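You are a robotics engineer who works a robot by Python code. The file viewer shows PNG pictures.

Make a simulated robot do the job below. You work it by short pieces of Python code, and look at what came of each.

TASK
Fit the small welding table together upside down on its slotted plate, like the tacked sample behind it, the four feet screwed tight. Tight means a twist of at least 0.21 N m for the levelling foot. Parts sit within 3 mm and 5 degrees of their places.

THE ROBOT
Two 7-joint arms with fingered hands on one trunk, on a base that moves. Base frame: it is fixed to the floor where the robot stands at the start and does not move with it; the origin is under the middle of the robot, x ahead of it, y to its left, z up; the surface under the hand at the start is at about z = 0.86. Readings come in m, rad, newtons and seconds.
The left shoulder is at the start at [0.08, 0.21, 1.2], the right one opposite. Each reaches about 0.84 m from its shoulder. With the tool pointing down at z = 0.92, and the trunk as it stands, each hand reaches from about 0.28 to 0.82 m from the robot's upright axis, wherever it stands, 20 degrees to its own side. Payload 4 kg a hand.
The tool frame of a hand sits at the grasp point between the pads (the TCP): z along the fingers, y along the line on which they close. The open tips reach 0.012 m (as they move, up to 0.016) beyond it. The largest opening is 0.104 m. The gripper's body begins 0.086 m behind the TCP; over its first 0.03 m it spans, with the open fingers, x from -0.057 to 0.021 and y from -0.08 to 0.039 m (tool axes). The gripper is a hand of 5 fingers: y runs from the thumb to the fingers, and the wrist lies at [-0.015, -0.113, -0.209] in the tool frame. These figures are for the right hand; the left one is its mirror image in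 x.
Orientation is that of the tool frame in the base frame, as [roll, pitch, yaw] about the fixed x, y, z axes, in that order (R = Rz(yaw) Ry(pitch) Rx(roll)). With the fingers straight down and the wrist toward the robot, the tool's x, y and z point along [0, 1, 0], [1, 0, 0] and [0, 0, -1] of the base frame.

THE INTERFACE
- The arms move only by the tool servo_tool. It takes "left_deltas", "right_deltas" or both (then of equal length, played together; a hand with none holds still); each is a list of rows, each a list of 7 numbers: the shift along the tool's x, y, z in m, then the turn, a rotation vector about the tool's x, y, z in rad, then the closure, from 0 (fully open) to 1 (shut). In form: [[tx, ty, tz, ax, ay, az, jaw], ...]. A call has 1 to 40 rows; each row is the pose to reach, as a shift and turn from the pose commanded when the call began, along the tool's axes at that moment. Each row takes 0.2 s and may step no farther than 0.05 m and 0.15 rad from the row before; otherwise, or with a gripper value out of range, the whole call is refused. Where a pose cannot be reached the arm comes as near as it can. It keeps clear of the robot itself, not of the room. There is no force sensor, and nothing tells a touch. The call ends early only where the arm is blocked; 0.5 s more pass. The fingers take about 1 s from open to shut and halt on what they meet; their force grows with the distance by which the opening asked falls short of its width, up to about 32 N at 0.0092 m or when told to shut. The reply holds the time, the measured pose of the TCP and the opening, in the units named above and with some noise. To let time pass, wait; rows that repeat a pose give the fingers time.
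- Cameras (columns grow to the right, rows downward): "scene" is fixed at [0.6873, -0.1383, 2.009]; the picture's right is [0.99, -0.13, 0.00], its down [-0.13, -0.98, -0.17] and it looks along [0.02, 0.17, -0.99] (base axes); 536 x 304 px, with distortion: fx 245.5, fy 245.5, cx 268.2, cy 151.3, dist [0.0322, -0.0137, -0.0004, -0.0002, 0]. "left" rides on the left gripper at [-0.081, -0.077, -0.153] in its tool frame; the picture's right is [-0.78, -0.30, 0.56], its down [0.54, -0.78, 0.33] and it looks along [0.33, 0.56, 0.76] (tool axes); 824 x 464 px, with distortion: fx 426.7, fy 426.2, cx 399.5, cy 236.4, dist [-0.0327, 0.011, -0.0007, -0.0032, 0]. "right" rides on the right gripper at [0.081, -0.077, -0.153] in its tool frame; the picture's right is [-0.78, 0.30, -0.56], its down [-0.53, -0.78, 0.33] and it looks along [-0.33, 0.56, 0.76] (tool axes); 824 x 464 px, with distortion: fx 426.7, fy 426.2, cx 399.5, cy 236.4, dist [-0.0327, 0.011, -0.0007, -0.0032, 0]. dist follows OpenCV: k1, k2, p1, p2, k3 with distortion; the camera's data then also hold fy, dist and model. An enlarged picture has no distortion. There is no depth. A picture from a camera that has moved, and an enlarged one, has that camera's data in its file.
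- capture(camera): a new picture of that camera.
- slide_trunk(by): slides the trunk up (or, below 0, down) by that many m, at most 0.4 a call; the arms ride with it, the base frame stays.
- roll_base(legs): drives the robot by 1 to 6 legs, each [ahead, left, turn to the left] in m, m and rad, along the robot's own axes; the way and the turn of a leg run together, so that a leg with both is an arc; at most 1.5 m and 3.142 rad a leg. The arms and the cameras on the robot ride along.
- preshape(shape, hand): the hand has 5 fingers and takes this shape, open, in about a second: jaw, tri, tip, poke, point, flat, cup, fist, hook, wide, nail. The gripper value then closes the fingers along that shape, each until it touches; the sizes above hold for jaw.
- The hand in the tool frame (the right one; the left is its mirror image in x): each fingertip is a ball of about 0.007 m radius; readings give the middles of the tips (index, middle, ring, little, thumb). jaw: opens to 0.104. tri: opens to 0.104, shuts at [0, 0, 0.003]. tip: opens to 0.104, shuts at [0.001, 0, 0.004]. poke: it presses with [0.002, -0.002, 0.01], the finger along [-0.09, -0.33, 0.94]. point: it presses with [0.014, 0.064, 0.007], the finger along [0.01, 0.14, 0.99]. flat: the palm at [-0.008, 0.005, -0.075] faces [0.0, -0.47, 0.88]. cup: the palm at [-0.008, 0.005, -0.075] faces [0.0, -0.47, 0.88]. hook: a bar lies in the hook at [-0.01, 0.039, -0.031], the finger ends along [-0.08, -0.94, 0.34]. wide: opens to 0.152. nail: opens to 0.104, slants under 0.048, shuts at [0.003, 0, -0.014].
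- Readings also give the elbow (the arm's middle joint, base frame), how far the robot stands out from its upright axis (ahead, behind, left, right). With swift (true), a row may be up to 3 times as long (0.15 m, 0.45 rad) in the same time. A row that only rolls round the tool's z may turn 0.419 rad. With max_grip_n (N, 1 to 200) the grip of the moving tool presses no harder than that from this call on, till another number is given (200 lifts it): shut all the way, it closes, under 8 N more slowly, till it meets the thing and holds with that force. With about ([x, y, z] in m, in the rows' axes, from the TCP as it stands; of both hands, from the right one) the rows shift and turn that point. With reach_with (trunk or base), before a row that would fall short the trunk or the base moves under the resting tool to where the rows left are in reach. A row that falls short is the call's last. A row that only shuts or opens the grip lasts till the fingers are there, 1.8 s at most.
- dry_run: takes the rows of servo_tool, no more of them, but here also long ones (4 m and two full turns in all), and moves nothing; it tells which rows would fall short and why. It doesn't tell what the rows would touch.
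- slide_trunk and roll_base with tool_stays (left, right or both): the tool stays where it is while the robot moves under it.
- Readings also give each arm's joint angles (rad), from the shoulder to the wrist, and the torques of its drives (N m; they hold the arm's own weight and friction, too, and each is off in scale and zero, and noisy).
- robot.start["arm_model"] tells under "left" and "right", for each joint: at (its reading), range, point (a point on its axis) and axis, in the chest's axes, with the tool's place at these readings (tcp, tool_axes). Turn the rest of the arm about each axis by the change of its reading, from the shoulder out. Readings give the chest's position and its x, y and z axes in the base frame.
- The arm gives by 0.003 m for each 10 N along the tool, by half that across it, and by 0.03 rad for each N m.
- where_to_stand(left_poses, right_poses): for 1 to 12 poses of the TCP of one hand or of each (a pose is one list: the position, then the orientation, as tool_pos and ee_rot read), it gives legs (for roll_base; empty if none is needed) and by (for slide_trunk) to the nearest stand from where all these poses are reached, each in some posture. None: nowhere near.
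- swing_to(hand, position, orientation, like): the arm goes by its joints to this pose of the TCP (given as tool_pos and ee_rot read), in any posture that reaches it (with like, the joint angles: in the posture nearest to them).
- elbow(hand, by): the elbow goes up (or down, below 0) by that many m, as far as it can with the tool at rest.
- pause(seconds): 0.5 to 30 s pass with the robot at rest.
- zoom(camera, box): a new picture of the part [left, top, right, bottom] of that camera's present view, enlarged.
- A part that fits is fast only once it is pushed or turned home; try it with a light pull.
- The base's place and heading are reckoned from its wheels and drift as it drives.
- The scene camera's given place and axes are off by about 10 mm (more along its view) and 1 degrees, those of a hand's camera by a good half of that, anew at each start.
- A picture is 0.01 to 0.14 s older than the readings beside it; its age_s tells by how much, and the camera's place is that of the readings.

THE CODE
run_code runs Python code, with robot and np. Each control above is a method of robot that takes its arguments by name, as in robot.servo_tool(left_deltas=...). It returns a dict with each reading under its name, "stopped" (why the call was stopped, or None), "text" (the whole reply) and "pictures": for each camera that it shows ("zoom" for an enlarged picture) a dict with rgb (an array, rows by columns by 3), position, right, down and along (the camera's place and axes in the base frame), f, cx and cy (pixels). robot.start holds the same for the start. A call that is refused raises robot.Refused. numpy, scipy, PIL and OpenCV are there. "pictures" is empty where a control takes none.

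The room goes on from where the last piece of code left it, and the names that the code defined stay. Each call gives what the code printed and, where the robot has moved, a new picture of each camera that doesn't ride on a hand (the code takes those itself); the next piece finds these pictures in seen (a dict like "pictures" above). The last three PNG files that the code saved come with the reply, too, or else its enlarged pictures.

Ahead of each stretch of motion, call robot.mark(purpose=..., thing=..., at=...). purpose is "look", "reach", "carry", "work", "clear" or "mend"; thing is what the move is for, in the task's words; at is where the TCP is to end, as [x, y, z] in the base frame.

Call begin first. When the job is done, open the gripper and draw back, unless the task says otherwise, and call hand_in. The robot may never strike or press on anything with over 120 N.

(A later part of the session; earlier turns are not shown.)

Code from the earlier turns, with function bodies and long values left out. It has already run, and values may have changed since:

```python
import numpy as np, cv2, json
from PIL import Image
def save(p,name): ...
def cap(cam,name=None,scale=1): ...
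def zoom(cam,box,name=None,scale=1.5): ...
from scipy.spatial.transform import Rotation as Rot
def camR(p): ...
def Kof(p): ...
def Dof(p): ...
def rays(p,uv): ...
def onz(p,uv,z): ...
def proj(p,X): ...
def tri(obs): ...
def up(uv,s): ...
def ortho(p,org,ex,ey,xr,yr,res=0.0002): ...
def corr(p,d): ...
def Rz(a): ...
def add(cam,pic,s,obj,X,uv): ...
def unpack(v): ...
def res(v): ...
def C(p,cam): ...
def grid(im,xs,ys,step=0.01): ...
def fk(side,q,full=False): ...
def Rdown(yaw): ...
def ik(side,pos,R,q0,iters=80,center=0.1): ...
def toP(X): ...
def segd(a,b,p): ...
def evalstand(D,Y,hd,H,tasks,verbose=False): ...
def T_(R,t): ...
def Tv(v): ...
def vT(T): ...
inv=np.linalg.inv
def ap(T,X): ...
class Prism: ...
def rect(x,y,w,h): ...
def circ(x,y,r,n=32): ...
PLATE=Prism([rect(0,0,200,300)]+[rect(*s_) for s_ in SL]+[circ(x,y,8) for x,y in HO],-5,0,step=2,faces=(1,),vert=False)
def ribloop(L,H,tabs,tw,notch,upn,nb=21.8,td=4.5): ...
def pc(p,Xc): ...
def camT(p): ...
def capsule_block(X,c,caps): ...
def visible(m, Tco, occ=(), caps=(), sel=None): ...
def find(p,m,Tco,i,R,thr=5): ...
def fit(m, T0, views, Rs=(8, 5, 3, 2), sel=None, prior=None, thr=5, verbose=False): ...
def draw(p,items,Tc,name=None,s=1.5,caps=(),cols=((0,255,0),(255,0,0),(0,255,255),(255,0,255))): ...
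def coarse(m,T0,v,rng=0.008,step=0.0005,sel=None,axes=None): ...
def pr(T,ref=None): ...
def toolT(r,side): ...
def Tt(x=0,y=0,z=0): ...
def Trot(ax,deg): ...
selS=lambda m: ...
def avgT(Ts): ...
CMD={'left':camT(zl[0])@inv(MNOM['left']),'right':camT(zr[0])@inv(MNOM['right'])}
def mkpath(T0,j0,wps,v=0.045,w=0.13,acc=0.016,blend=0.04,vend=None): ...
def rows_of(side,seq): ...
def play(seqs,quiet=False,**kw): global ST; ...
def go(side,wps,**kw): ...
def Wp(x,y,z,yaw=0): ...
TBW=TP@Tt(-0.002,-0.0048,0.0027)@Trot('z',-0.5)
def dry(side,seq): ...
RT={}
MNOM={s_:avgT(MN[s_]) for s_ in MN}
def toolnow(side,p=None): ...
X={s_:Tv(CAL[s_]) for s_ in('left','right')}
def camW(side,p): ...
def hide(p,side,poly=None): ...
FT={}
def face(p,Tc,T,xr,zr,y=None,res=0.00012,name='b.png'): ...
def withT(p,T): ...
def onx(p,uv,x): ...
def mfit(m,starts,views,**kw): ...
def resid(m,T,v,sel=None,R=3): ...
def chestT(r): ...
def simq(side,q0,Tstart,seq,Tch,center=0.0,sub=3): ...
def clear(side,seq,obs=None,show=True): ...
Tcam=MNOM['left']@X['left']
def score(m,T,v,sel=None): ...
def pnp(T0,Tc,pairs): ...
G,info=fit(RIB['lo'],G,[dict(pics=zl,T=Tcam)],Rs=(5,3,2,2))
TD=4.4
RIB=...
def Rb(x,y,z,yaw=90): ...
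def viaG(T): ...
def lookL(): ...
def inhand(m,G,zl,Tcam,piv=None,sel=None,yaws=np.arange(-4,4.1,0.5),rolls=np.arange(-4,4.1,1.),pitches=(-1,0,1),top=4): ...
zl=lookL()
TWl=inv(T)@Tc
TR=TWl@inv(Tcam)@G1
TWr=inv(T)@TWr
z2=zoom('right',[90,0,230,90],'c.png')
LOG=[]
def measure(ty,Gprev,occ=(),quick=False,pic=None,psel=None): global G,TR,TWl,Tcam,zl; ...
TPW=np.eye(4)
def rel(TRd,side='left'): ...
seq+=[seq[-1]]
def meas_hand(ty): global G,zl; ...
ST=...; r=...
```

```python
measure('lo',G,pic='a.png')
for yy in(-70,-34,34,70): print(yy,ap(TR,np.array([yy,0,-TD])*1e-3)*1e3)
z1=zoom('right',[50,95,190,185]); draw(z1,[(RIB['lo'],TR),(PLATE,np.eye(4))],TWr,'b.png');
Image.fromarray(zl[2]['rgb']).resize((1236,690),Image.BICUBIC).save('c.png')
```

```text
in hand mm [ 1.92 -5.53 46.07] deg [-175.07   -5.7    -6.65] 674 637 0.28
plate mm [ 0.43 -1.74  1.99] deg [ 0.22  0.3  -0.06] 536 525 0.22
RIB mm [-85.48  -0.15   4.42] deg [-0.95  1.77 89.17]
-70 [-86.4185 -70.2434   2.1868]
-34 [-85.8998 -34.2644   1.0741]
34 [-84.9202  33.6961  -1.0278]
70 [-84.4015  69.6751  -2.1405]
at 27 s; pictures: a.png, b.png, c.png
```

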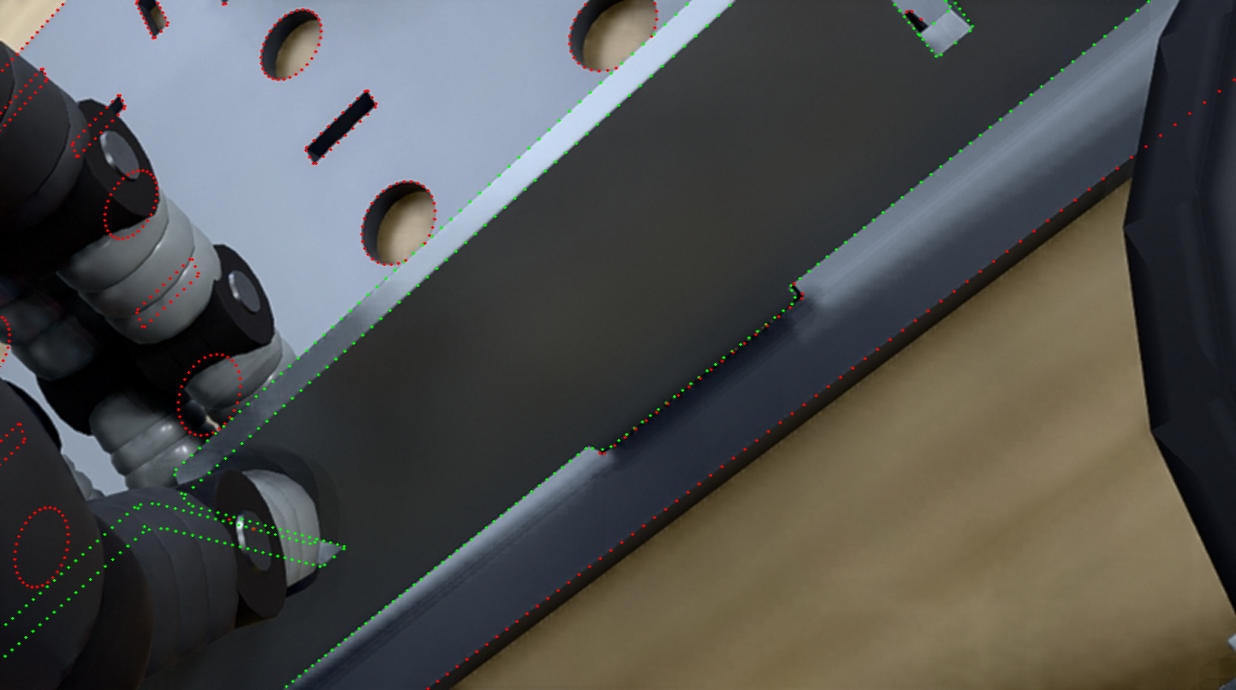

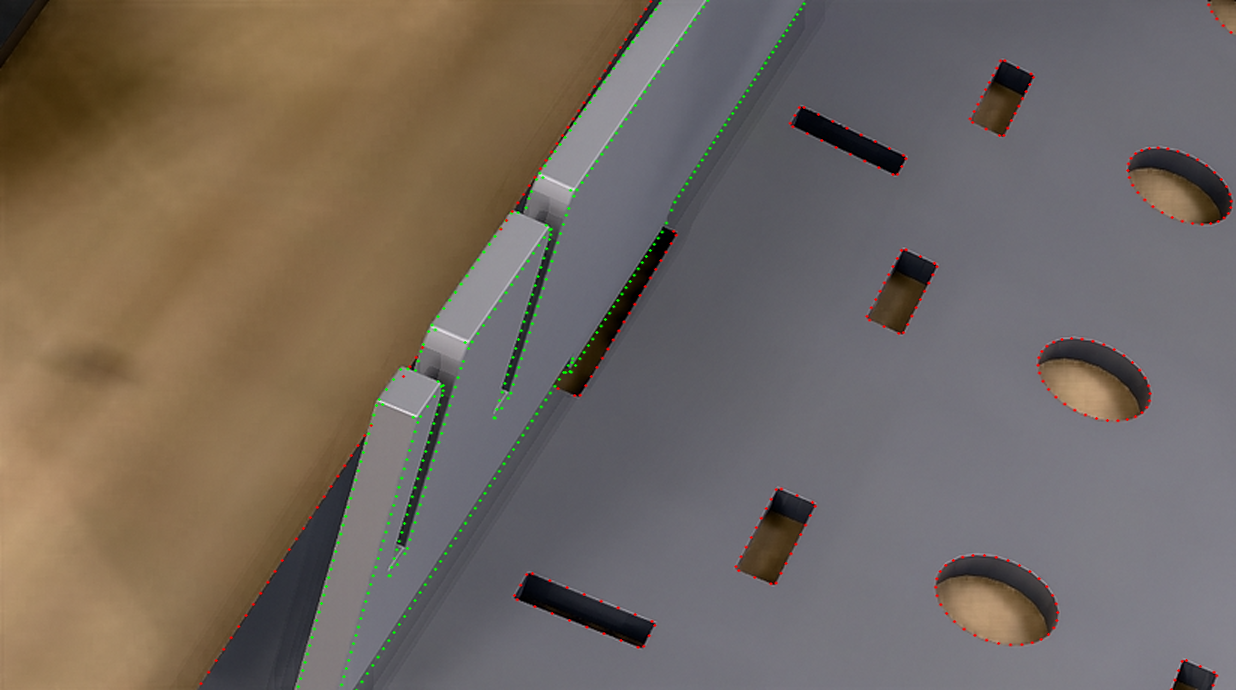

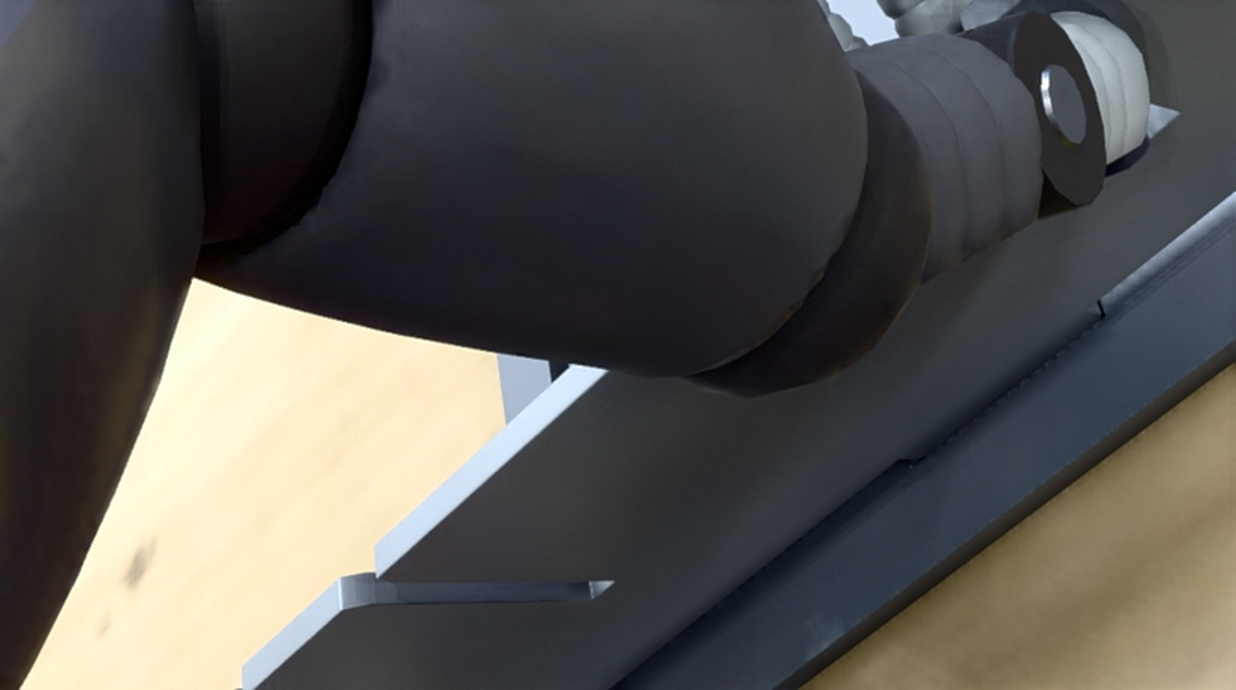

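```python
def RbE(x,y,z,roll=0,pitch=0,yaw=90): return T_(Rot.from_euler('xyz',[roll,pitch,yaw],degrees=True).as_matrix(),[x,y,z])
robot.mark(purpose='work',thing='outer long rib',at=[float(a) for a in rel(Rb(-0.085,0,0))[:3,3]])
A_=rel(RbE(-0.0849,0,0.0040,-0.5,1.6,90.1)); B_=rel(RbE(-0.0849,0,0.002,-0.2,0.8,90.1)); C_=rel(RbE(-0.085,0,-0.0003,0,0,90))
r=play({'left':[(A_,1),(A_,1),(B_,1),(C_,1)]}); print(r['left_fingertips'])
measure('lo',G,pic='a.png')
```

```text
t 28.3 left rows 4 err mm [ 0.12 -1.2  -0.14] deg [0.24 0.05 0.08] open 0.0 elbowW [-0.393  0.239  0.224] q [0.138, 0.188, -1.063, 1.496, -0.442, -1.178, 0.876] chest 1.3894
[[-0.0056, 0.0052, 0.0033], [0.0102, 0.0043, 0.0026], [0.027, 0.0022, -0.0004], [0.0416, 0.0018, -0.0119], [0.0008, -0.0109, 0.0022]]
in hand mm [ 1.57 -4.96 46.07] deg [-175.74   -5.68   -6.9 ] 498 467 0.4
plate mm [-1.35 -0.56  1.88] deg [ 0.26  0.28 -0.04] 501 495 0.23
RIB mm [-84.44  -0.04  -0.1 ] deg [-0.31 -0.01 90.04]
at 28 s; pictures: scene, a.png
```

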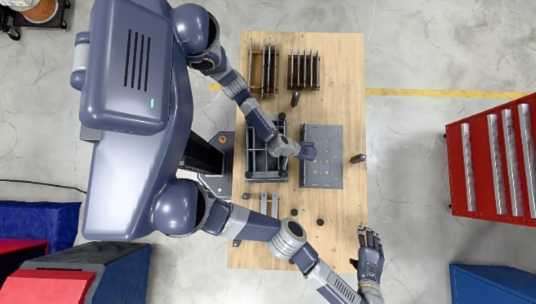

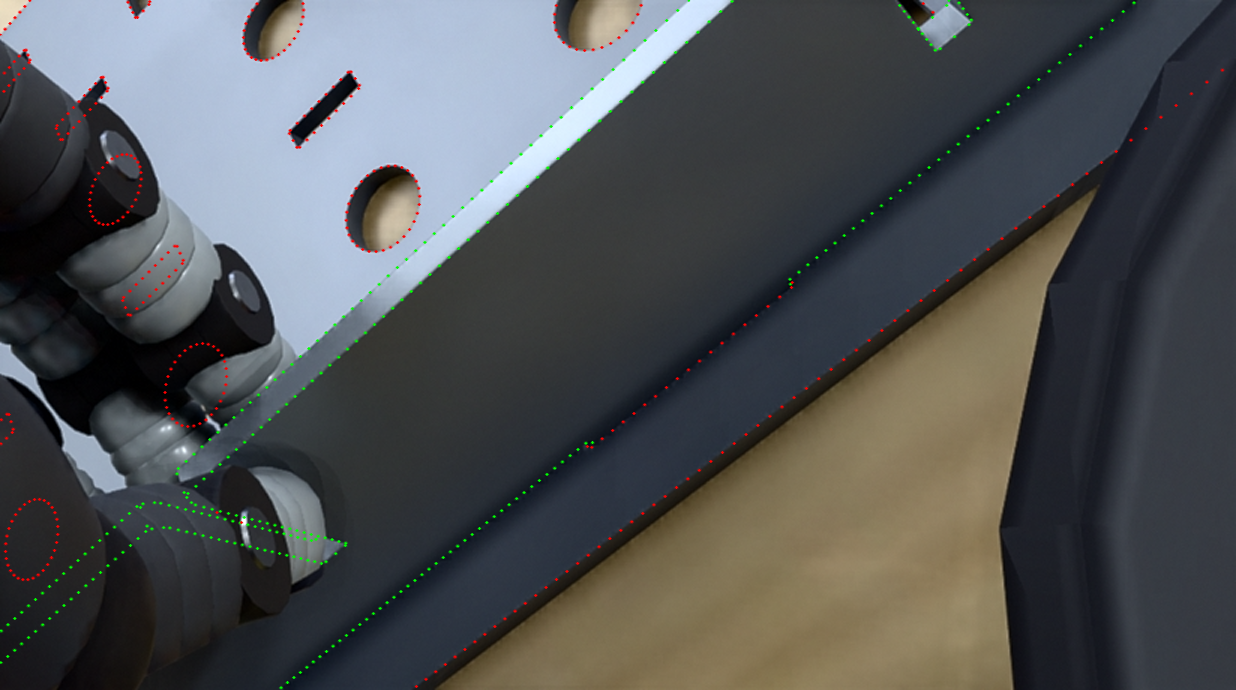

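```python
T0=CMD['left'].copy()
def dzW(T,dz): return Tt(0,0,dz)@T
print(ST['left_joint torques'])
r=play({'left':[(dzW(T0,-0.002),1),(dzW(T0,-0.004),1)]}); print(r['left_joint torques']); measure('lo',G)
r=play({'left':[(dzW(T0,-0.001),1),(dzW(T0,0.0025),1)]}); print(r['left_joint torques']); measure('lo',G,pic='a.png')
```

```text
[0.41, 7.08, 2.44, 6.04, -1.65, 0.65, 0.0]
t 29.1 left rows 2 err mm [-1.17  0.71 -3.78] deg [0.05 0.04 0.19] open 0.0 elbowW [-0.392  0.237  0.225] q [0.136, 0.192, -1.063, 1.491, -0.44, -1.175, 0.878] chest 1.389
[0.13, 5.91, 2.21, 3.86, -0.52, 0.31, 0.03]
in hand mm [ 1.8  -4.82 45.72] deg [-175.53   -5.68   -6.94] 500 472 0.36
plate mm [ 0.62 -0.09  1.45] deg [ 0.25  0.27 -0.02] 490 483 0.24
RIB mm [-84.45  -0.05  -0.13] deg [-0.19 -0.01 90.03]
t 30.5 left rows 2 err mm [-0.45 -1.19  0.41] deg [ 0.33 -0.02  0.24] open 0.0 elbowW [-0.392  0.238  0.224] q [0.136, 0.19, -1.059, 1.504, -0.436, -1.187, 0.869] chest 1.3882
[0.19, 8.78, 2.49, 6.85, -1.65, 0.7, -0.01]
in hand mm [ 1.33 -5.04 46.26] deg [-175.08   -5.77   -7.31] 637 610 0.28
plate mm [ 0.22 -0.66  1.65] deg [ 0.29  0.27 -0.02] 511 507 0.19
RIB mm [-84.8   -0.37   2.21] deg [ 0.38  0.1  90.36]
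at 31 s; pictures: scene, a.png
```

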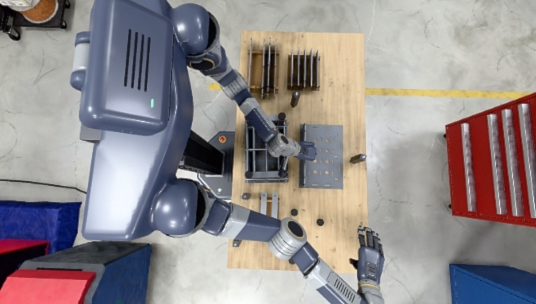

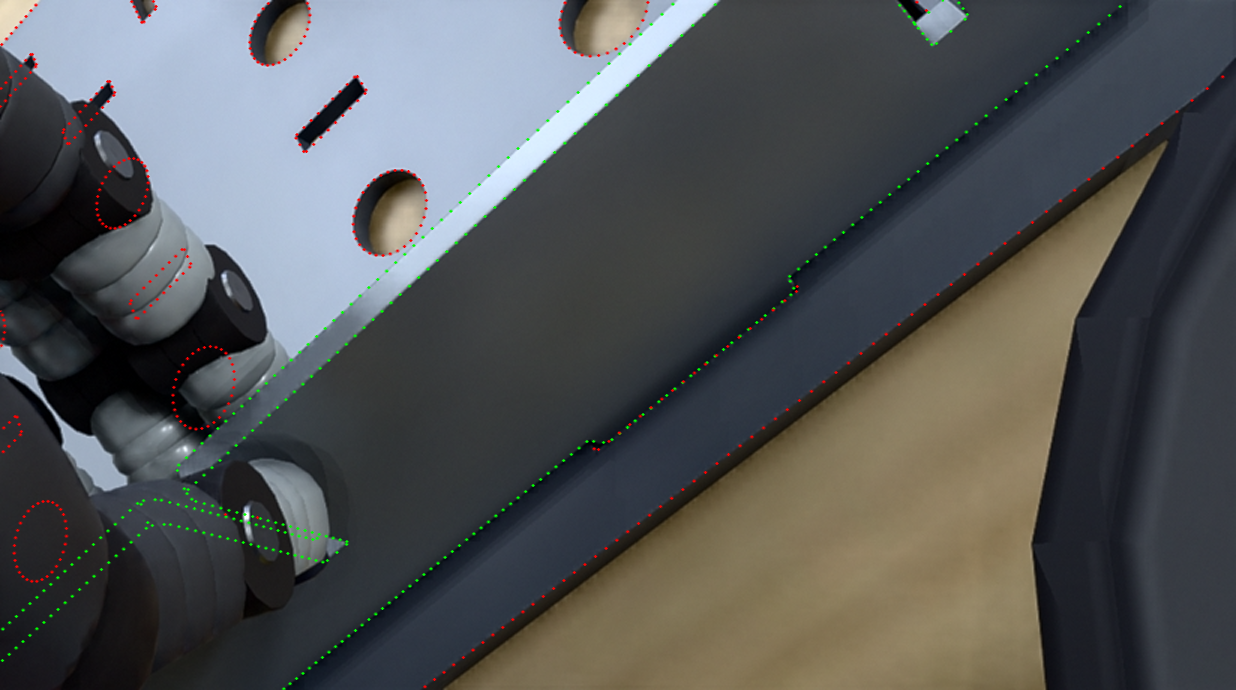

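```python
Tdn=rel(RbE(-0.085,0,-0.0012,0,0,90))
r=play({'left':[(Tdn,1),(Tdn,1)]}); measure('lo',G)
# thumb profile from the right camera's earlier side picture
Tt5=LOG[0]['TW']@inv(Tcam); q=withT(z2,inv(Tt5)@TWr)
print('thumb back',onx(q,up([(430,505),(415,470),(400,400),(345,320),(335,270),(310,170),(290,105),(252,30)],1.5),0.0))
print('thumb joint',onx(q,up([(398,345)],1.5),-0.009))
print('index back',onx(q,up([(600,620),(660,580),(745,500),(815,420),(900,220)],1.5),-0.007))
print('middle back',onx(q,up([(760,575),(880,520),(955,450)],1.5),0.010))
```

```text
t 31.1 left rows 2 err mm [-0.23 -0.85 -0.67] deg [ 0.16 -0.08 -0.08] open 0.0 elbowW [-0.395  0.237  0.225] q [0.138, 0.183, -1.061, 1.496, -0.452, -1.171, 0.876] chest 1.3883
in hand mm [ 1.49 -4.69 46.14] deg [-175.44   -5.65   -7.37] 494 461 0.37
plate mm [1.05 0.62 1.77] deg [ 0.38  0.17 -0.01] 471 465 0.25
RIB mm [-84.85  -0.38  -0.04] deg [-0.36 -0.03 90.38]
thumb back [[ 0.     -0.0123  0.0066]
 [ 0.     -0.0149  0.0026]
 [ 0.     -0.0183 -0.0066]
 [ 0.     -0.0264 -0.0136]
 [ 0.     -0.0285 -0.0198]
 [ 0.     -0.0332 -0.0316]
 [ 0.     -0.0365 -0.0387]
 [-0.     -0.042  -0.0454]]
thumb joint [[-0.009  -0.0156 -0.0212]]
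index back [[-0.007   0.0142  0.0038]
 [-0.007   0.0203 -0.0076]
 [-0.007   0.0279 -0.0267]
 [-0.007   0.0335 -0.0437]
 [-0.007   0.0367 -0.0763]]
middle back [[ 0.01    0.0265 -0.0042]
 [ 0.01    0.0393 -0.0232]
 [ 0.01    0.0458 -0.0397]]
at 31 s; pictures: scene, 143_zoom.png, 144_zoom.png, 145_zoom.png
```

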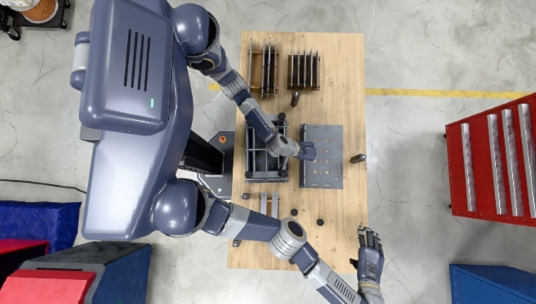

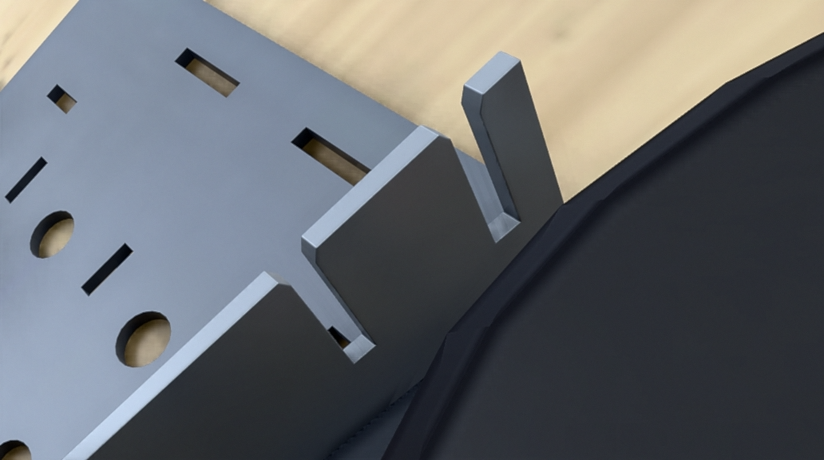

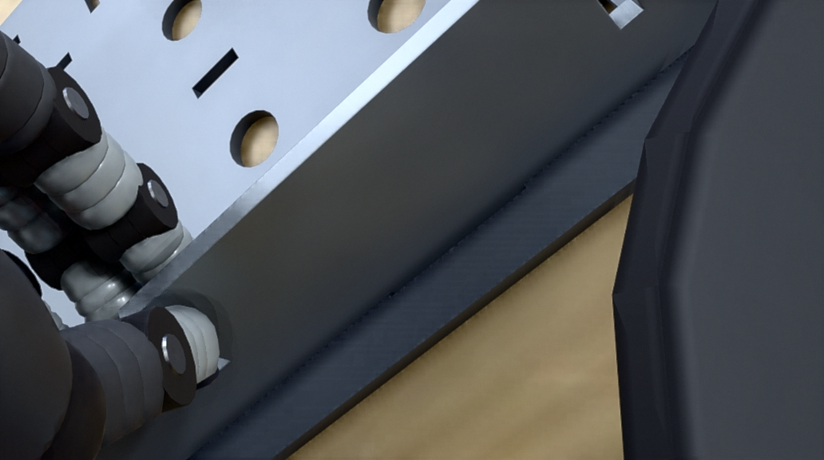

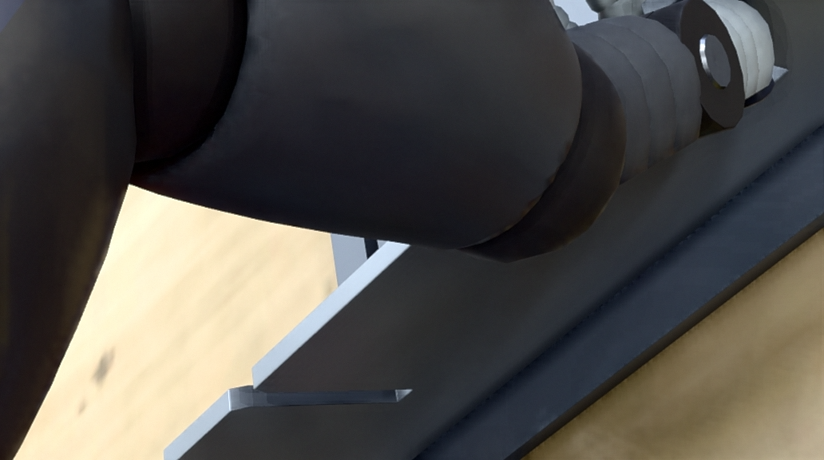

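```python
def Gstar(H,depth=0.013,x=0.001,yaw=-8,roll=5): return Tt(x,-0.001,0.003)@Trot('z',yaw)@Trot('x',180+roll)@Tt(0,0,-(H-depth))
def upW(T,dz): return Tt(0,0,dz)@T
def cmdW(side='left'): return inv(TBW)@CMD[side]
def withpos(T,p): T=T.copy(); T[:3,3]=p; return T
Tg=Rb(-0.349,0.410,0.0100)@inv(Gstar(0.044))
robot.mark(purpose='clear',thing='outer long rib',at=[float(a) for a in upW(CMD['left'],0.06)[:3,3]])
T0=CMD['left']
r=play({'left':[(T0,0.93),(T0,0.85)]+mkpath(T0,0.85,[(upW(T0,0.035),0.84)],acc=0.01)})
print(r['left_fingertips'])
zr=[zoom('right',[40,25,320,160]),zoom('right',[40,140,320,280])]
def rcam(occ=(),psel=None):
    global TWr,zr
    zr=[zoom('right',[40,15,320,160]),zoom('right',[40,140,320,280])]
    v=dict(pics=zr,T=TWr,occ=list(occ)); T,info=fit(PLATE,TPW,[v],Rs=(6,4,3,2,2),sel=psel); print('plate by right',pr(T),info['n'],info['inl'],info['sg']); TWr=TPW@inv(T)@TWr
rcam([(RIB['lo'],Rb(-.085,0,0))])
T,info=fit(RIB['lo'],Rb(-.085,0,0),[dict(pics=zr,T=TWr)],Rs=(6,4,3,2,2),sel=lambda m:m.P[:,2]>0.003); print(pr(T),info)
draw(zr[0],[(RIB['lo'],T),(PLATE,TPW)],TWr,'a.png');
```

```text
t 33.5 left rows 6 err mm [ 0.61 -1.02 -2.41] deg [ 0.17 -0.08 -0.2 ] open 0.0179 elbowW [-0.387  0.24   0.226] q [0.147, 0.215, -1.079, 1.599, -0.41, -1.281, 0.834] chest 1.3905
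[[-0.0068, 0.0152, 0.0035], [0.0105, 0.0156, 0.003], [0.0282, 0.0145, 0.0001], [0.0422, 0.0182, -0.0127], [0.0004, -0.0159, 0.003]]
plate by right mm [ 0.26 -0.05 -0.05] deg [-0.01  0.   -0.01] 1670 1647 0.19
mm [-85.    -0.49   0.03] deg [-0.   -0.03 90.32] {'n': 813, 'inl': 794, 'sg': np.float64(0.16), 'sd': array([0.16, 0.5 , 0.07, 0.25, 0.03, 0.19])}
at 34 s; pictures: scene, a.png
```

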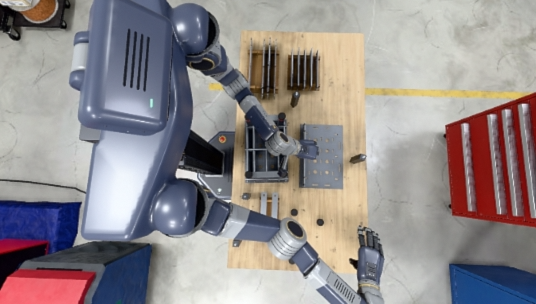

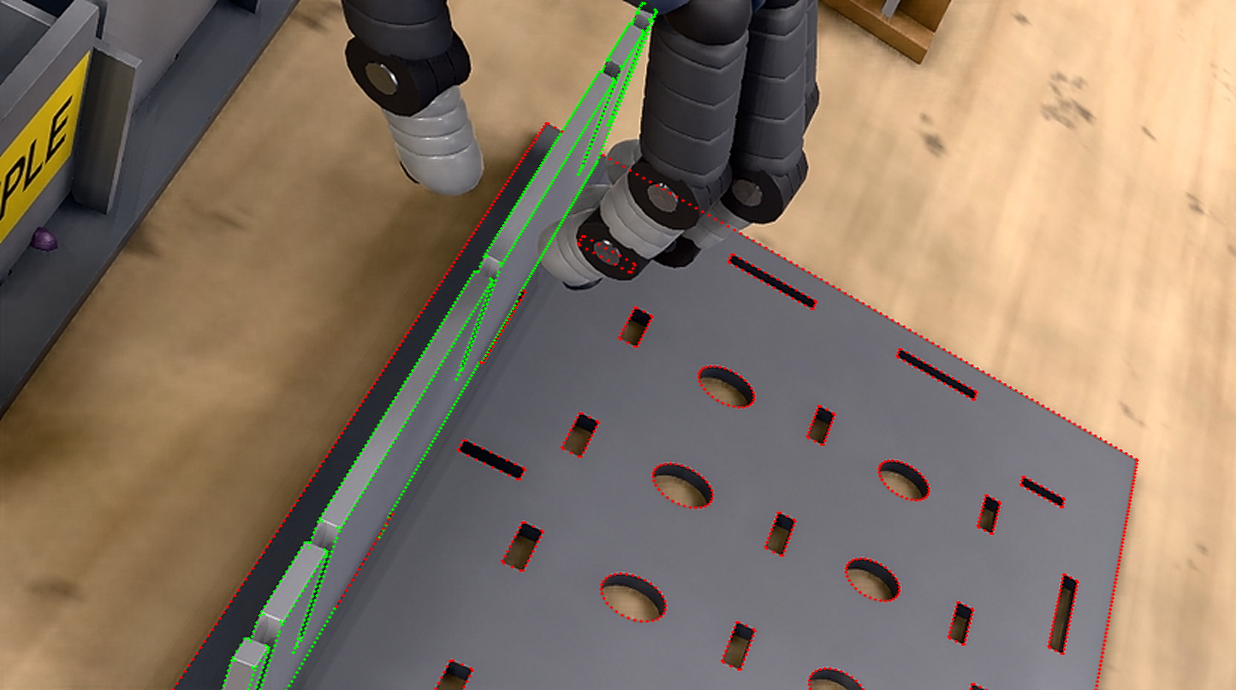

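```python
PLACED={'L-85':(RIB['lo'],T)}
robot.mark(purpose='reach',thing='inner long rib',at=[float(a) for a in (TBW@Tg)[:3,3]])
c0=cmdW()
seq=go('left',[(TBW@withpos(c0,[-0.085,0.06,0.17]),0.84),(TBW@withpos(Tg,[-0.16,0.25,0.20]),0.83),(TBW@upW(Tg,0.10),0.83),(TBW@upW(Tg,0.045),0.83)],blend=0.06,vend=0.012)
clear('left',seq)
r=play({'left':seq})
def rackfit(k,others,T0=None,pic='a.png',boxes=([430,130,824,372],[250,262,610,464])):
    global zl
    zl=[hide(zoom('left',b),'left') for b in boxes]; Tc=camW('left',zl[0]); ty=RT[k][0]; T0=FT[k] if T0 is None else T0
    sel=lambda m:m.P[:,2]>0.003
    v=dict(pics=zl,T=Tc,occ=[(RIB[RT[j][0]],FT[j]) for j in others])
    st=[coarse(RIB[ty],T0@Tt(0,0,dz),v,0.004,0.0005,sel=sel) for dz in(-0.002,0,0.002)]
    T,info=mfit(RIB[ty],st,[v],Rs=(8,6,4,3,2,2),sel=sel); print(k,pr(T),info['n'],info['inl'],info['sg'])
    if pic: draw(zl[0],[(RIB[ty],T)],Tc,pic)
    return T,Tc
T,Tc=rackfit('l1',[])
```

```text
rows 17 min clear 0.092 at 0 min margin 0.07 end q [ 1.17 -0.17  0.49  1.84  0.82 -1.8  -1.66] elbow [-0.454  0.145  0.231]
t 37.3 left rows 17 err mm [ 0.93  1.63 -0.59] deg [ 0.16  0.11 -0.01] open 0.0189 elbowW [-0.457  0.147  0.234] q [1.108, -0.182, 0.539, 1.859, 0.834, -1.796, -1.646] chest 1.3875
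l1 mm [-349.22  409.92    9.91] deg [ 0.07 -0.32 90.03] 564 546 0.39
at 37 s; pictures: scene, a.png
```

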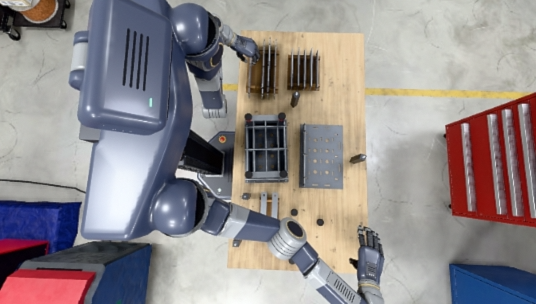

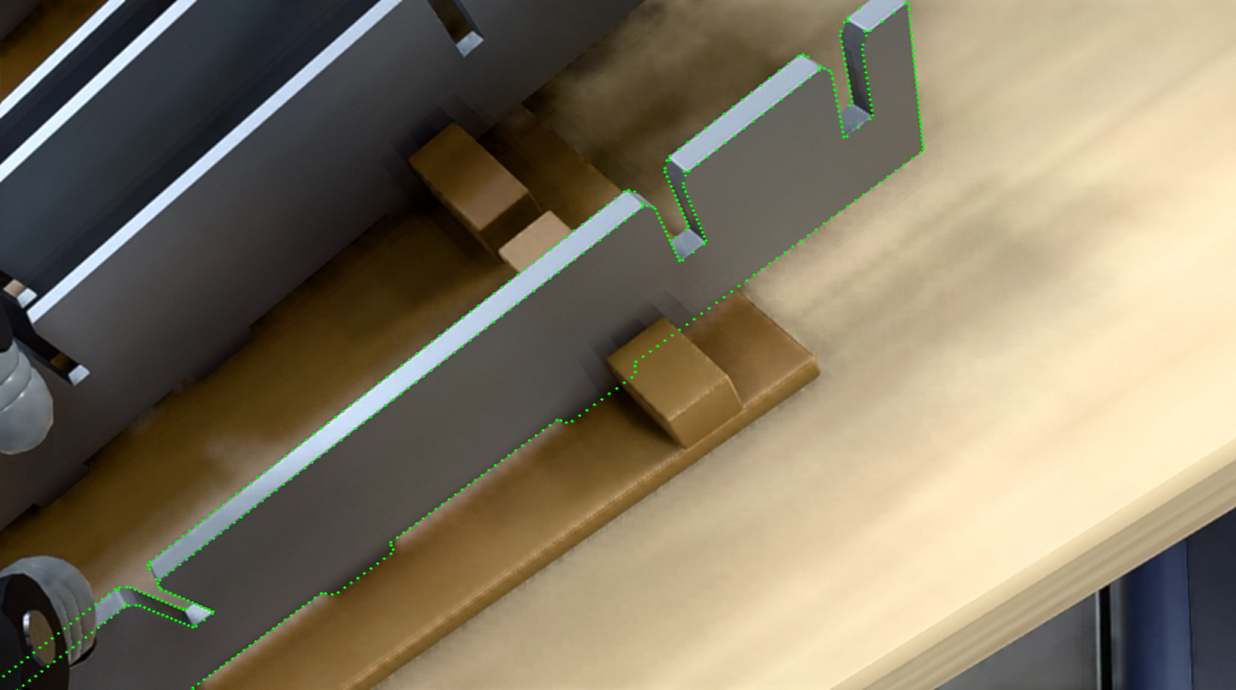

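```python
def pick(T,Tc,Gs,force=20,jaw=0.85):
    global G
    Tg=CMD['left']@inv(Tc@inv(Tcam))@T@inv(Gs); G=Gs.copy()
    seq=go('left',[(Tg,jaw)],acc=0.012,vend=0.007); seq+=[(Tg,1)]
    r=play({'left':seq},max_grip_n=force); print(r['left_fingertips']); return Tg
Tg=pick(T,Tc,Gstar(0.044))
meas_hand('li')
robot.mark(purpose='carry',thing='inner long rib',at=[float(a) for a in (TBW@Rb(0.055,0,0)@inv(G))[:3,3]])
seq=go('left',[(upW(Tg,0.095),1),viaG(Rb(-0.25,0.43,0.115))],acc=0.010,v=0.04,blend=0.02)
r=play({'left':seq}); print(r['left_fingertips']); meas_hand('li')
Image.fromarray(zl[1]['rgb']).save('a.png')
```

```text
t 40.0 left rows 6 err mm [ 1.27 -0.8  -1.  ] deg [ 0.16 -0.05 -0.02] open 0.001 elbowW [-0.458  0.141  0.234] q [1.161, -0.197, 0.483, 1.712, 0.812, -1.679, -1.763] chest 1.3873
[[-0.006, 0.0051, 0.0033], [0.0107, 0.0034, 0.003], [0.0283, 0.0024, 0.0008], [0.0428, 0.0044, -0.0123], [-0.0006, -0.0043, 0.0016]]
in hand mm [ 0.71 -2.96 33.15] deg [-177.71   -0.75   -7.28] 348 312 0.27
t 42.8 left rows 9 err mm [ 0.54 -0.2  -0.37] deg [-0.21 -0.12  0.02] open 0.0 elbowW [-0.443  0.197  0.221] q [0.969, 0.003, 0.326, 1.955, 0.696, -1.773, -1.23] chest 1.3882
[[-0.0048, 0.0038, 0.0024], [0.0094, 0.0037, 0.0027], [0.0273, 0.0005, 0.0002], [0.0432, 0.0021, -0.012], [-0.0006, -0.0043, 0.0016]]
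in hand mm [ 0.57  0.05 33.98] deg [178.22   2.59  -5.62] 306 152 1.51
at 43 s; pictures: scene, a.png
```

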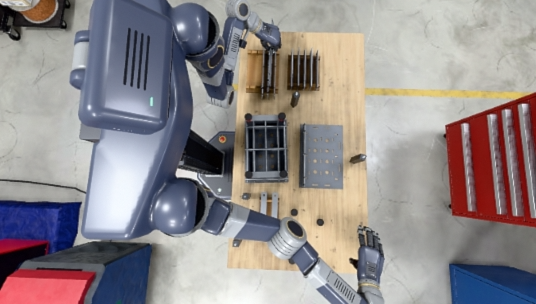

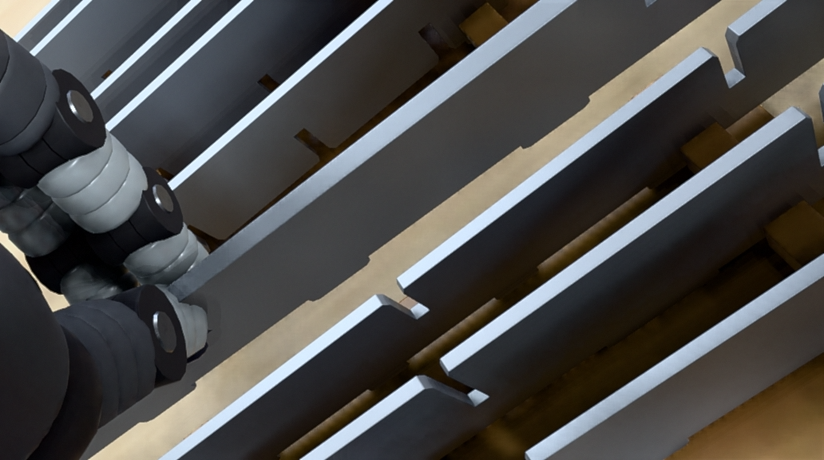

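```python
def gmaps(p,sig):
    key='g%g'%sig
    if key not in p:
        g=cv2.GaussianBlur(np.sqrt(np.asarray(p['rgb']).astype(np.float32))*16,(0,0),1.0).mean(2)
        gx=cv2.Sobel(g,cv2.CV_32F,1,0)/8; gy=cv2.Sobel(g,cv2.CV_32F,0,1)/8; mag=np.hypot(gx,gy)+1e-6; w=np.clip((mag-1.0)/3,0,1)
        if 'hide' in p: w[p['hide']>0]=0
        ang=np.arctan2(gy,gx); out=[]
        for k in range(12):
            e=((w>0.5)&(np.abs(np.cos(ang-k*np.pi/12))>0.96)).astype(np.uint8)
            d=cv2.distanceTransform(1-e,cv2.DIST_L2,3); out.append(np.exp(-0.5*(d/sig)**2))
        p[key]=np.array(out)
    return p[key]
def bscore(m,Ts,v,i,sig):
    Ti=inv(v['T']); A=Ti@np.array(Ts); Xc=np.einsum('nij,mj->nmi',A[:,:3,:3],m.P[i])+A[:,None,:3,3]; Dc=np.einsum('nij,mj->nmi',A[:,:3,:3],m.D[i])
    u=Xc[...,:2]/Xc[...,2:]; t=Dc[...,:2]-u*Dc[...,2:]; k=np.round((np.arctan2(t[...,1],t[...,0])+np.pi/2)/(np.pi/12)).astype(int)%12; s=0
    for p in v['pics']:
        g=gmaps(p,sig); q=np.round(u*p['f']+[p['cx'],p['cy']]).astype(int); ok=(q[...,0]>=0)&(q[...,0]<g.shape[2])&(q[...,1]>=0)&(q[...,1]<g.shape[1])
        s=s+(g[k,np.clip(q[...,1],0,g.shape[1]-1),np.clip(q[...,0],0,g.shape[2]-1)]*ok).sum(1)
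    return s
rng=np.random.default_rng(0)
def gsearch(m,T0,v,piv,sd,sel=None,N=4000,keep=12):
    Ti=inv(v['T']); i=visible(m,Ti@T0,[(o,Ti@To) for o,To in v.get('occ',())],(),sel); i=i[::max(1,len(i)//350)]
    def mk(xs):
        Ts=np.tile(np.eye(4),(len(xs),1,1)); Ts[:,:3,:3]=Rot.from_rotvec(xs[:,:3]).as_matrix(); Ts[:,:3,3]=xs[:,3:]+piv-Ts[:,:3,:3]@piv; return T0@Ts
    sd=np.array(sd); xs=rng.normal(size=(N,6))*sd; xs[0]=0
    for sig,f in ((9,0.3),(6,0.15),(4,0.08),(2.5,0.04),(1.5,0)):
        s=bscore(m,mk(xs),v,i,sig); top=xs[np.argsort(-s)[:keep*2]]
        if f: xs=np.vstack([top]+[top+rng.normal(size=top.shape)*sd*f for _ in range(N//(keep*4))])
    return list(mk(top[:4]))
def inhand(m,G,zl,Tcam,sel=None,occ=(),sd=(0.07,0.05,0.06,0.0015,0.001,0.0012)):
    v=dict(pics=zl,T=Tcam,occ=occ); piv=ap(inv(G),[0,0,0.003])
    return mfit(m,gsearch(m,G,v,piv,sd,sel),[v],Rs=(8,6,4,3,2,2),sel=sel)
import time; t0=time.time()
G,info=inhand(RIB['li'],Gstar(0.044),zl,Tcam); print(pr(G),info,time.time()-t0)
draw(zl[0],[(RIB['li'],G)],Tcam,'a.png');draw(zl[2],[(RIB['li'],G)],Tcam,'b.png');
```

```text
mm [-0.02  1.98 32.6 ] deg [172.68   0.81  -5.93] {'n': 619, 'inl': 583, 'sg': np.float64(0.17), 'sd': array([0.1 , 0.18, 0.06, 0.01, 0.  , 0.01])} 6.458752393722534
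at 43 s; pictures: a.png, b.png
```

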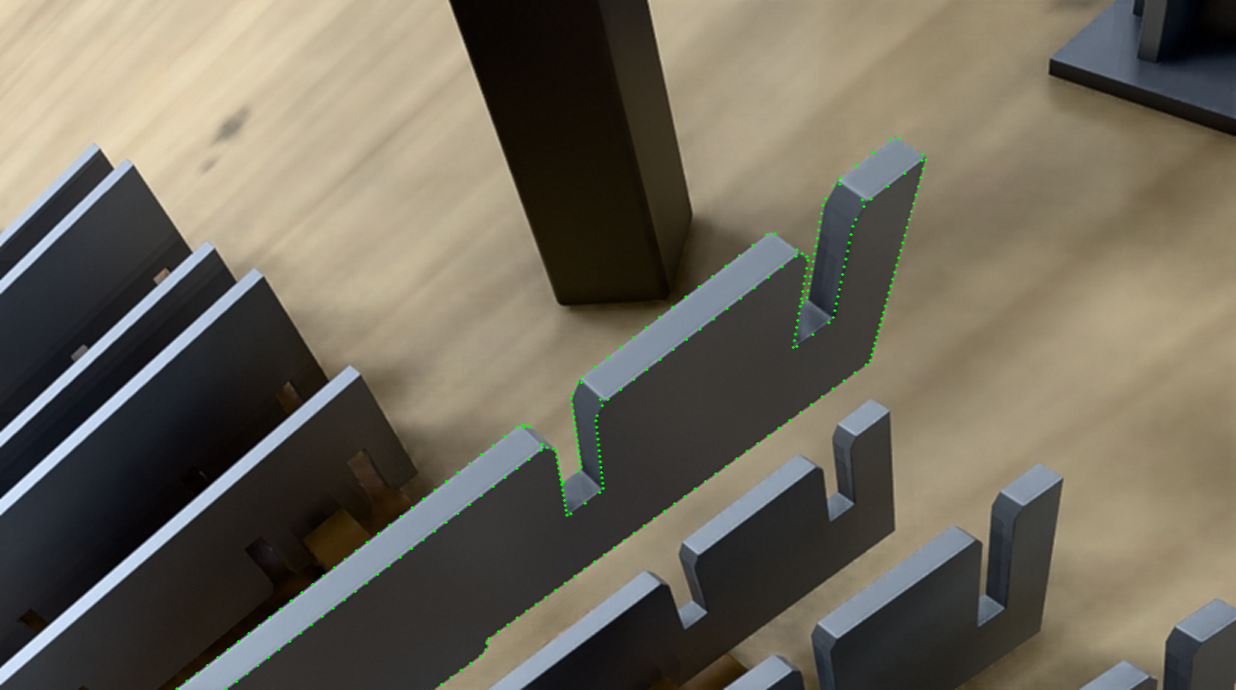

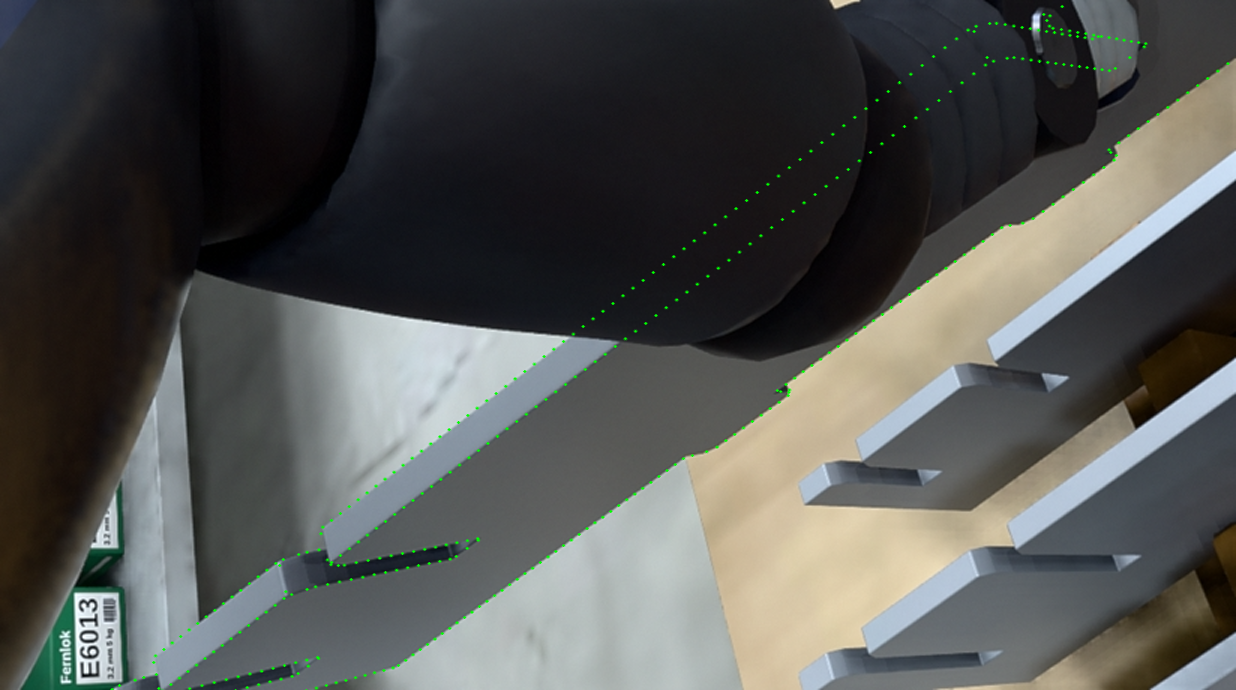

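```python
def measure(ty,Gprev=None,pic=None,psel=None):
    global G,TR,TWl,zl,Tcam
    Gprev=G if Gprev is None else Gprev; occ=list(PLACED.values())
    zl=lookL(); Tcam=MNOM['left']@X['left']; m=RIB[ty]
    Tc=camW('left',zl[0]); occT=[(o,Tcam@inv(Tc)@To) for o,To in occ]
    v=dict(pics=zl,T=Tcam,occ=occT)
    G,info=fit(m,Gprev,[v],Rs=(10,6,4,3,2,2))
    if info['inl']<0.9*info['n'] or info['sg']>0.36 or info['n']<350:
        G2,i2=inhand(m,Gprev,zl,Tcam,occ=occT,sd=(0.04,0.03,0.04,0.001,0.001,0.001))
        if i2['inl']>info['inl']: G,info=G2,i2
    v=dict(pics=zl,T=Tc,occ=[(m,Tc@inv(Tcam)@G)]+list(occ)); T=coarse(PLATE,TPW,v,0.004,0.0005,sel=psel); T,i2=fit(PLATE,T,[v],Rs=(6,4,3,2,2),sel=psel)
    TWl=TPW@inv(T)@Tc; TR=TWl@inv(Tcam)@G
    LOG.append(dict(side='left',cmd=CMD['left'].copy(),nom=camT(zl[0]),tool=toolT(ST,'left'),TW=TWl.copy()))
    print('in hand',pr(G),info['n'],info['inl'],info['sg']); print('plate',pr(T),i2['n'],i2['inl'],i2['sg'],i2['sd']); print('RIB',pr(TR))
    if pic:
        ims=[draw(p,[(m,TR),(PLATE,TPW)]+list(occ),TWl,None,1.0) for p in zl]; Image.fromarray(np.vstack([np.hstack([ims[1],ims[0]]),np.hstack([ims[2],ims[2]*0])])).save(pic)
seq=go('left',[viaG(Rb(0.0,0.44,0.11)),viaG(Rb(0.05,0.15,0.085)),viaG(Rb(0.055,0.0,0.05)),viaG(Rb(0.055,0,0.015))],acc=0.012,vend=0.007,blend=0.06)
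clear('left',seq)
r=play({'left':seq+[seq[-1]]}); print(r['left_fingertips'])
measure('li',pic='a.png')
```

```text
rows 22 min clear 0.105 at 21 min margin 0.26 end q [-0.29  0.6  -0.28  0.94 -0.04 -1.04  0.46] elbow [-0.289  0.177  0.263]
t 48.5 left rows 23 err mm [-0.71 -2.58  0.62] deg [0.35 0.11 0.32] open 0.0 elbowW [-0.292  0.181  0.262] q [-0.278, 0.583, -0.291, 0.969, -0.042, -1.049, 0.466] chest 1.3904
[[-0.0049, -0.0012, 0.0025], [0.011, 0.0017, 0.0029], [0.0267, 0.0007, -0.0016], [0.0429, 0.0053, -0.0122], [0.0025, 0.0105, -0.0026]]
in hand mm [ 1.21  1.9  34.25] deg [177.75   4.44 -12.48] 82 41 1.47
plate mm [ 1.62 -0.06  1.89] deg [0.27 0.07 0.04] 398 396 0.29 [0.21 0.39 0.11 0.01 0.01 0.03]
RIB mm [51.49  1.68 10.72] deg [ 5.23 -4.33 95.76]
at 49 s; pictures: scene, a.png
```

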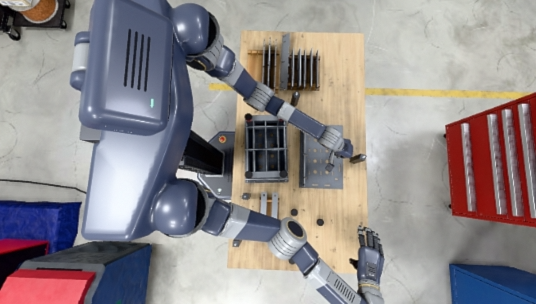

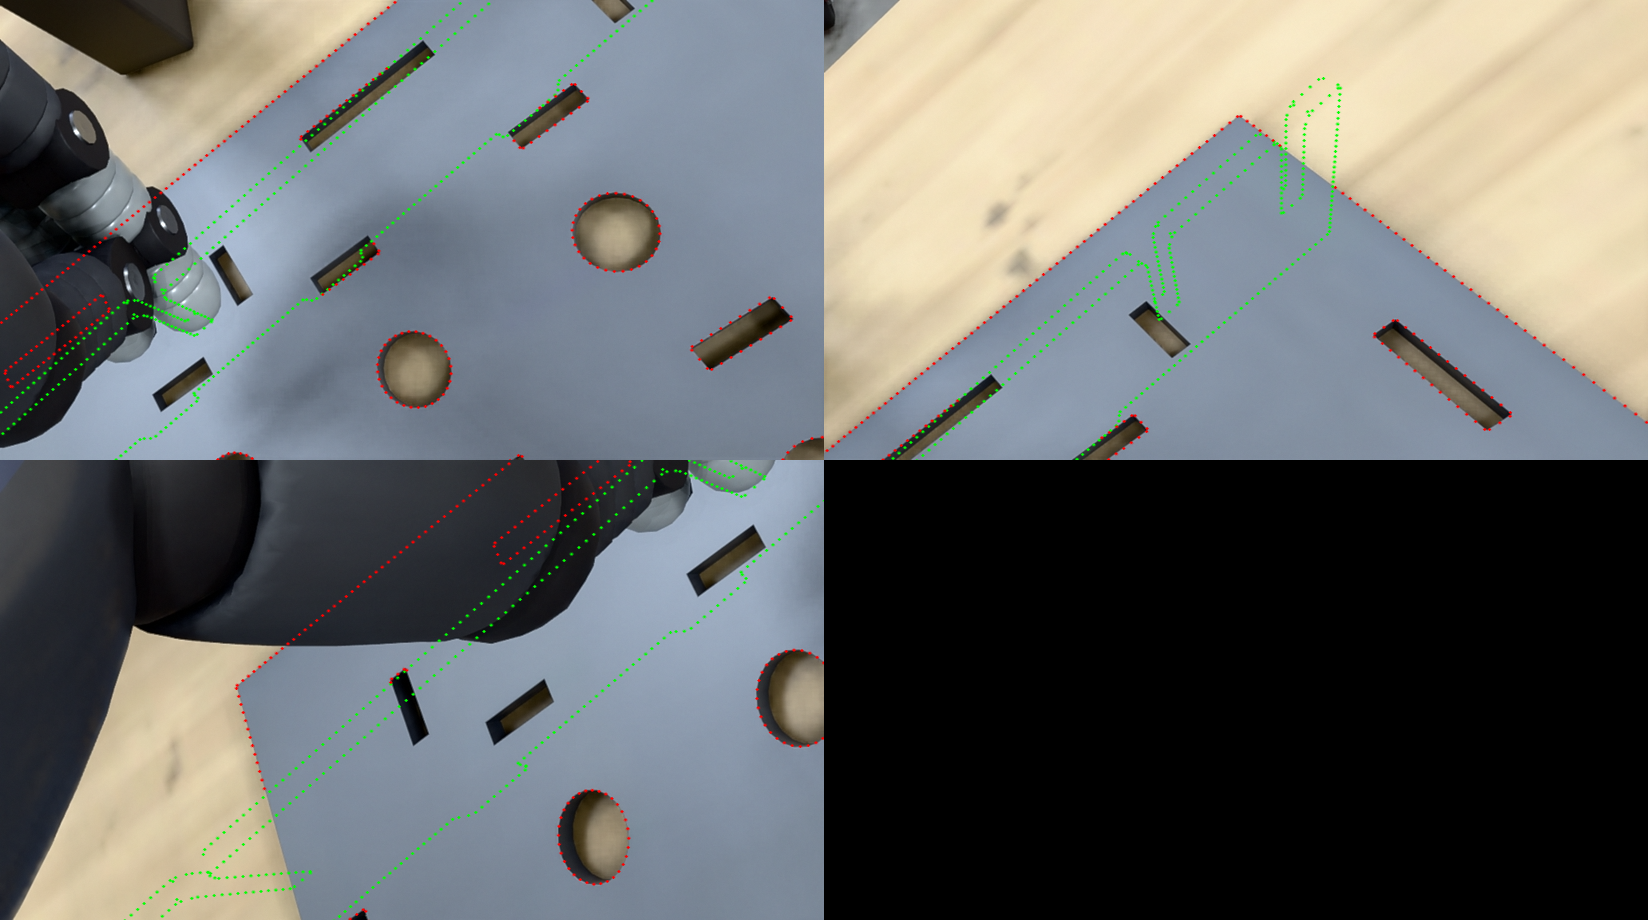

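```python
zs1=zoom('scene',[228,25,345,105],'a.png',2.5)
zs2=zoom('scene',[245,28,334,78.5],'b.png',2.5)
zs3=zoom('scene',[245,58,334,108.5],'c.png',2.5)
```

```text
at 52 s; pictures: a.png, b.png, c.png
```

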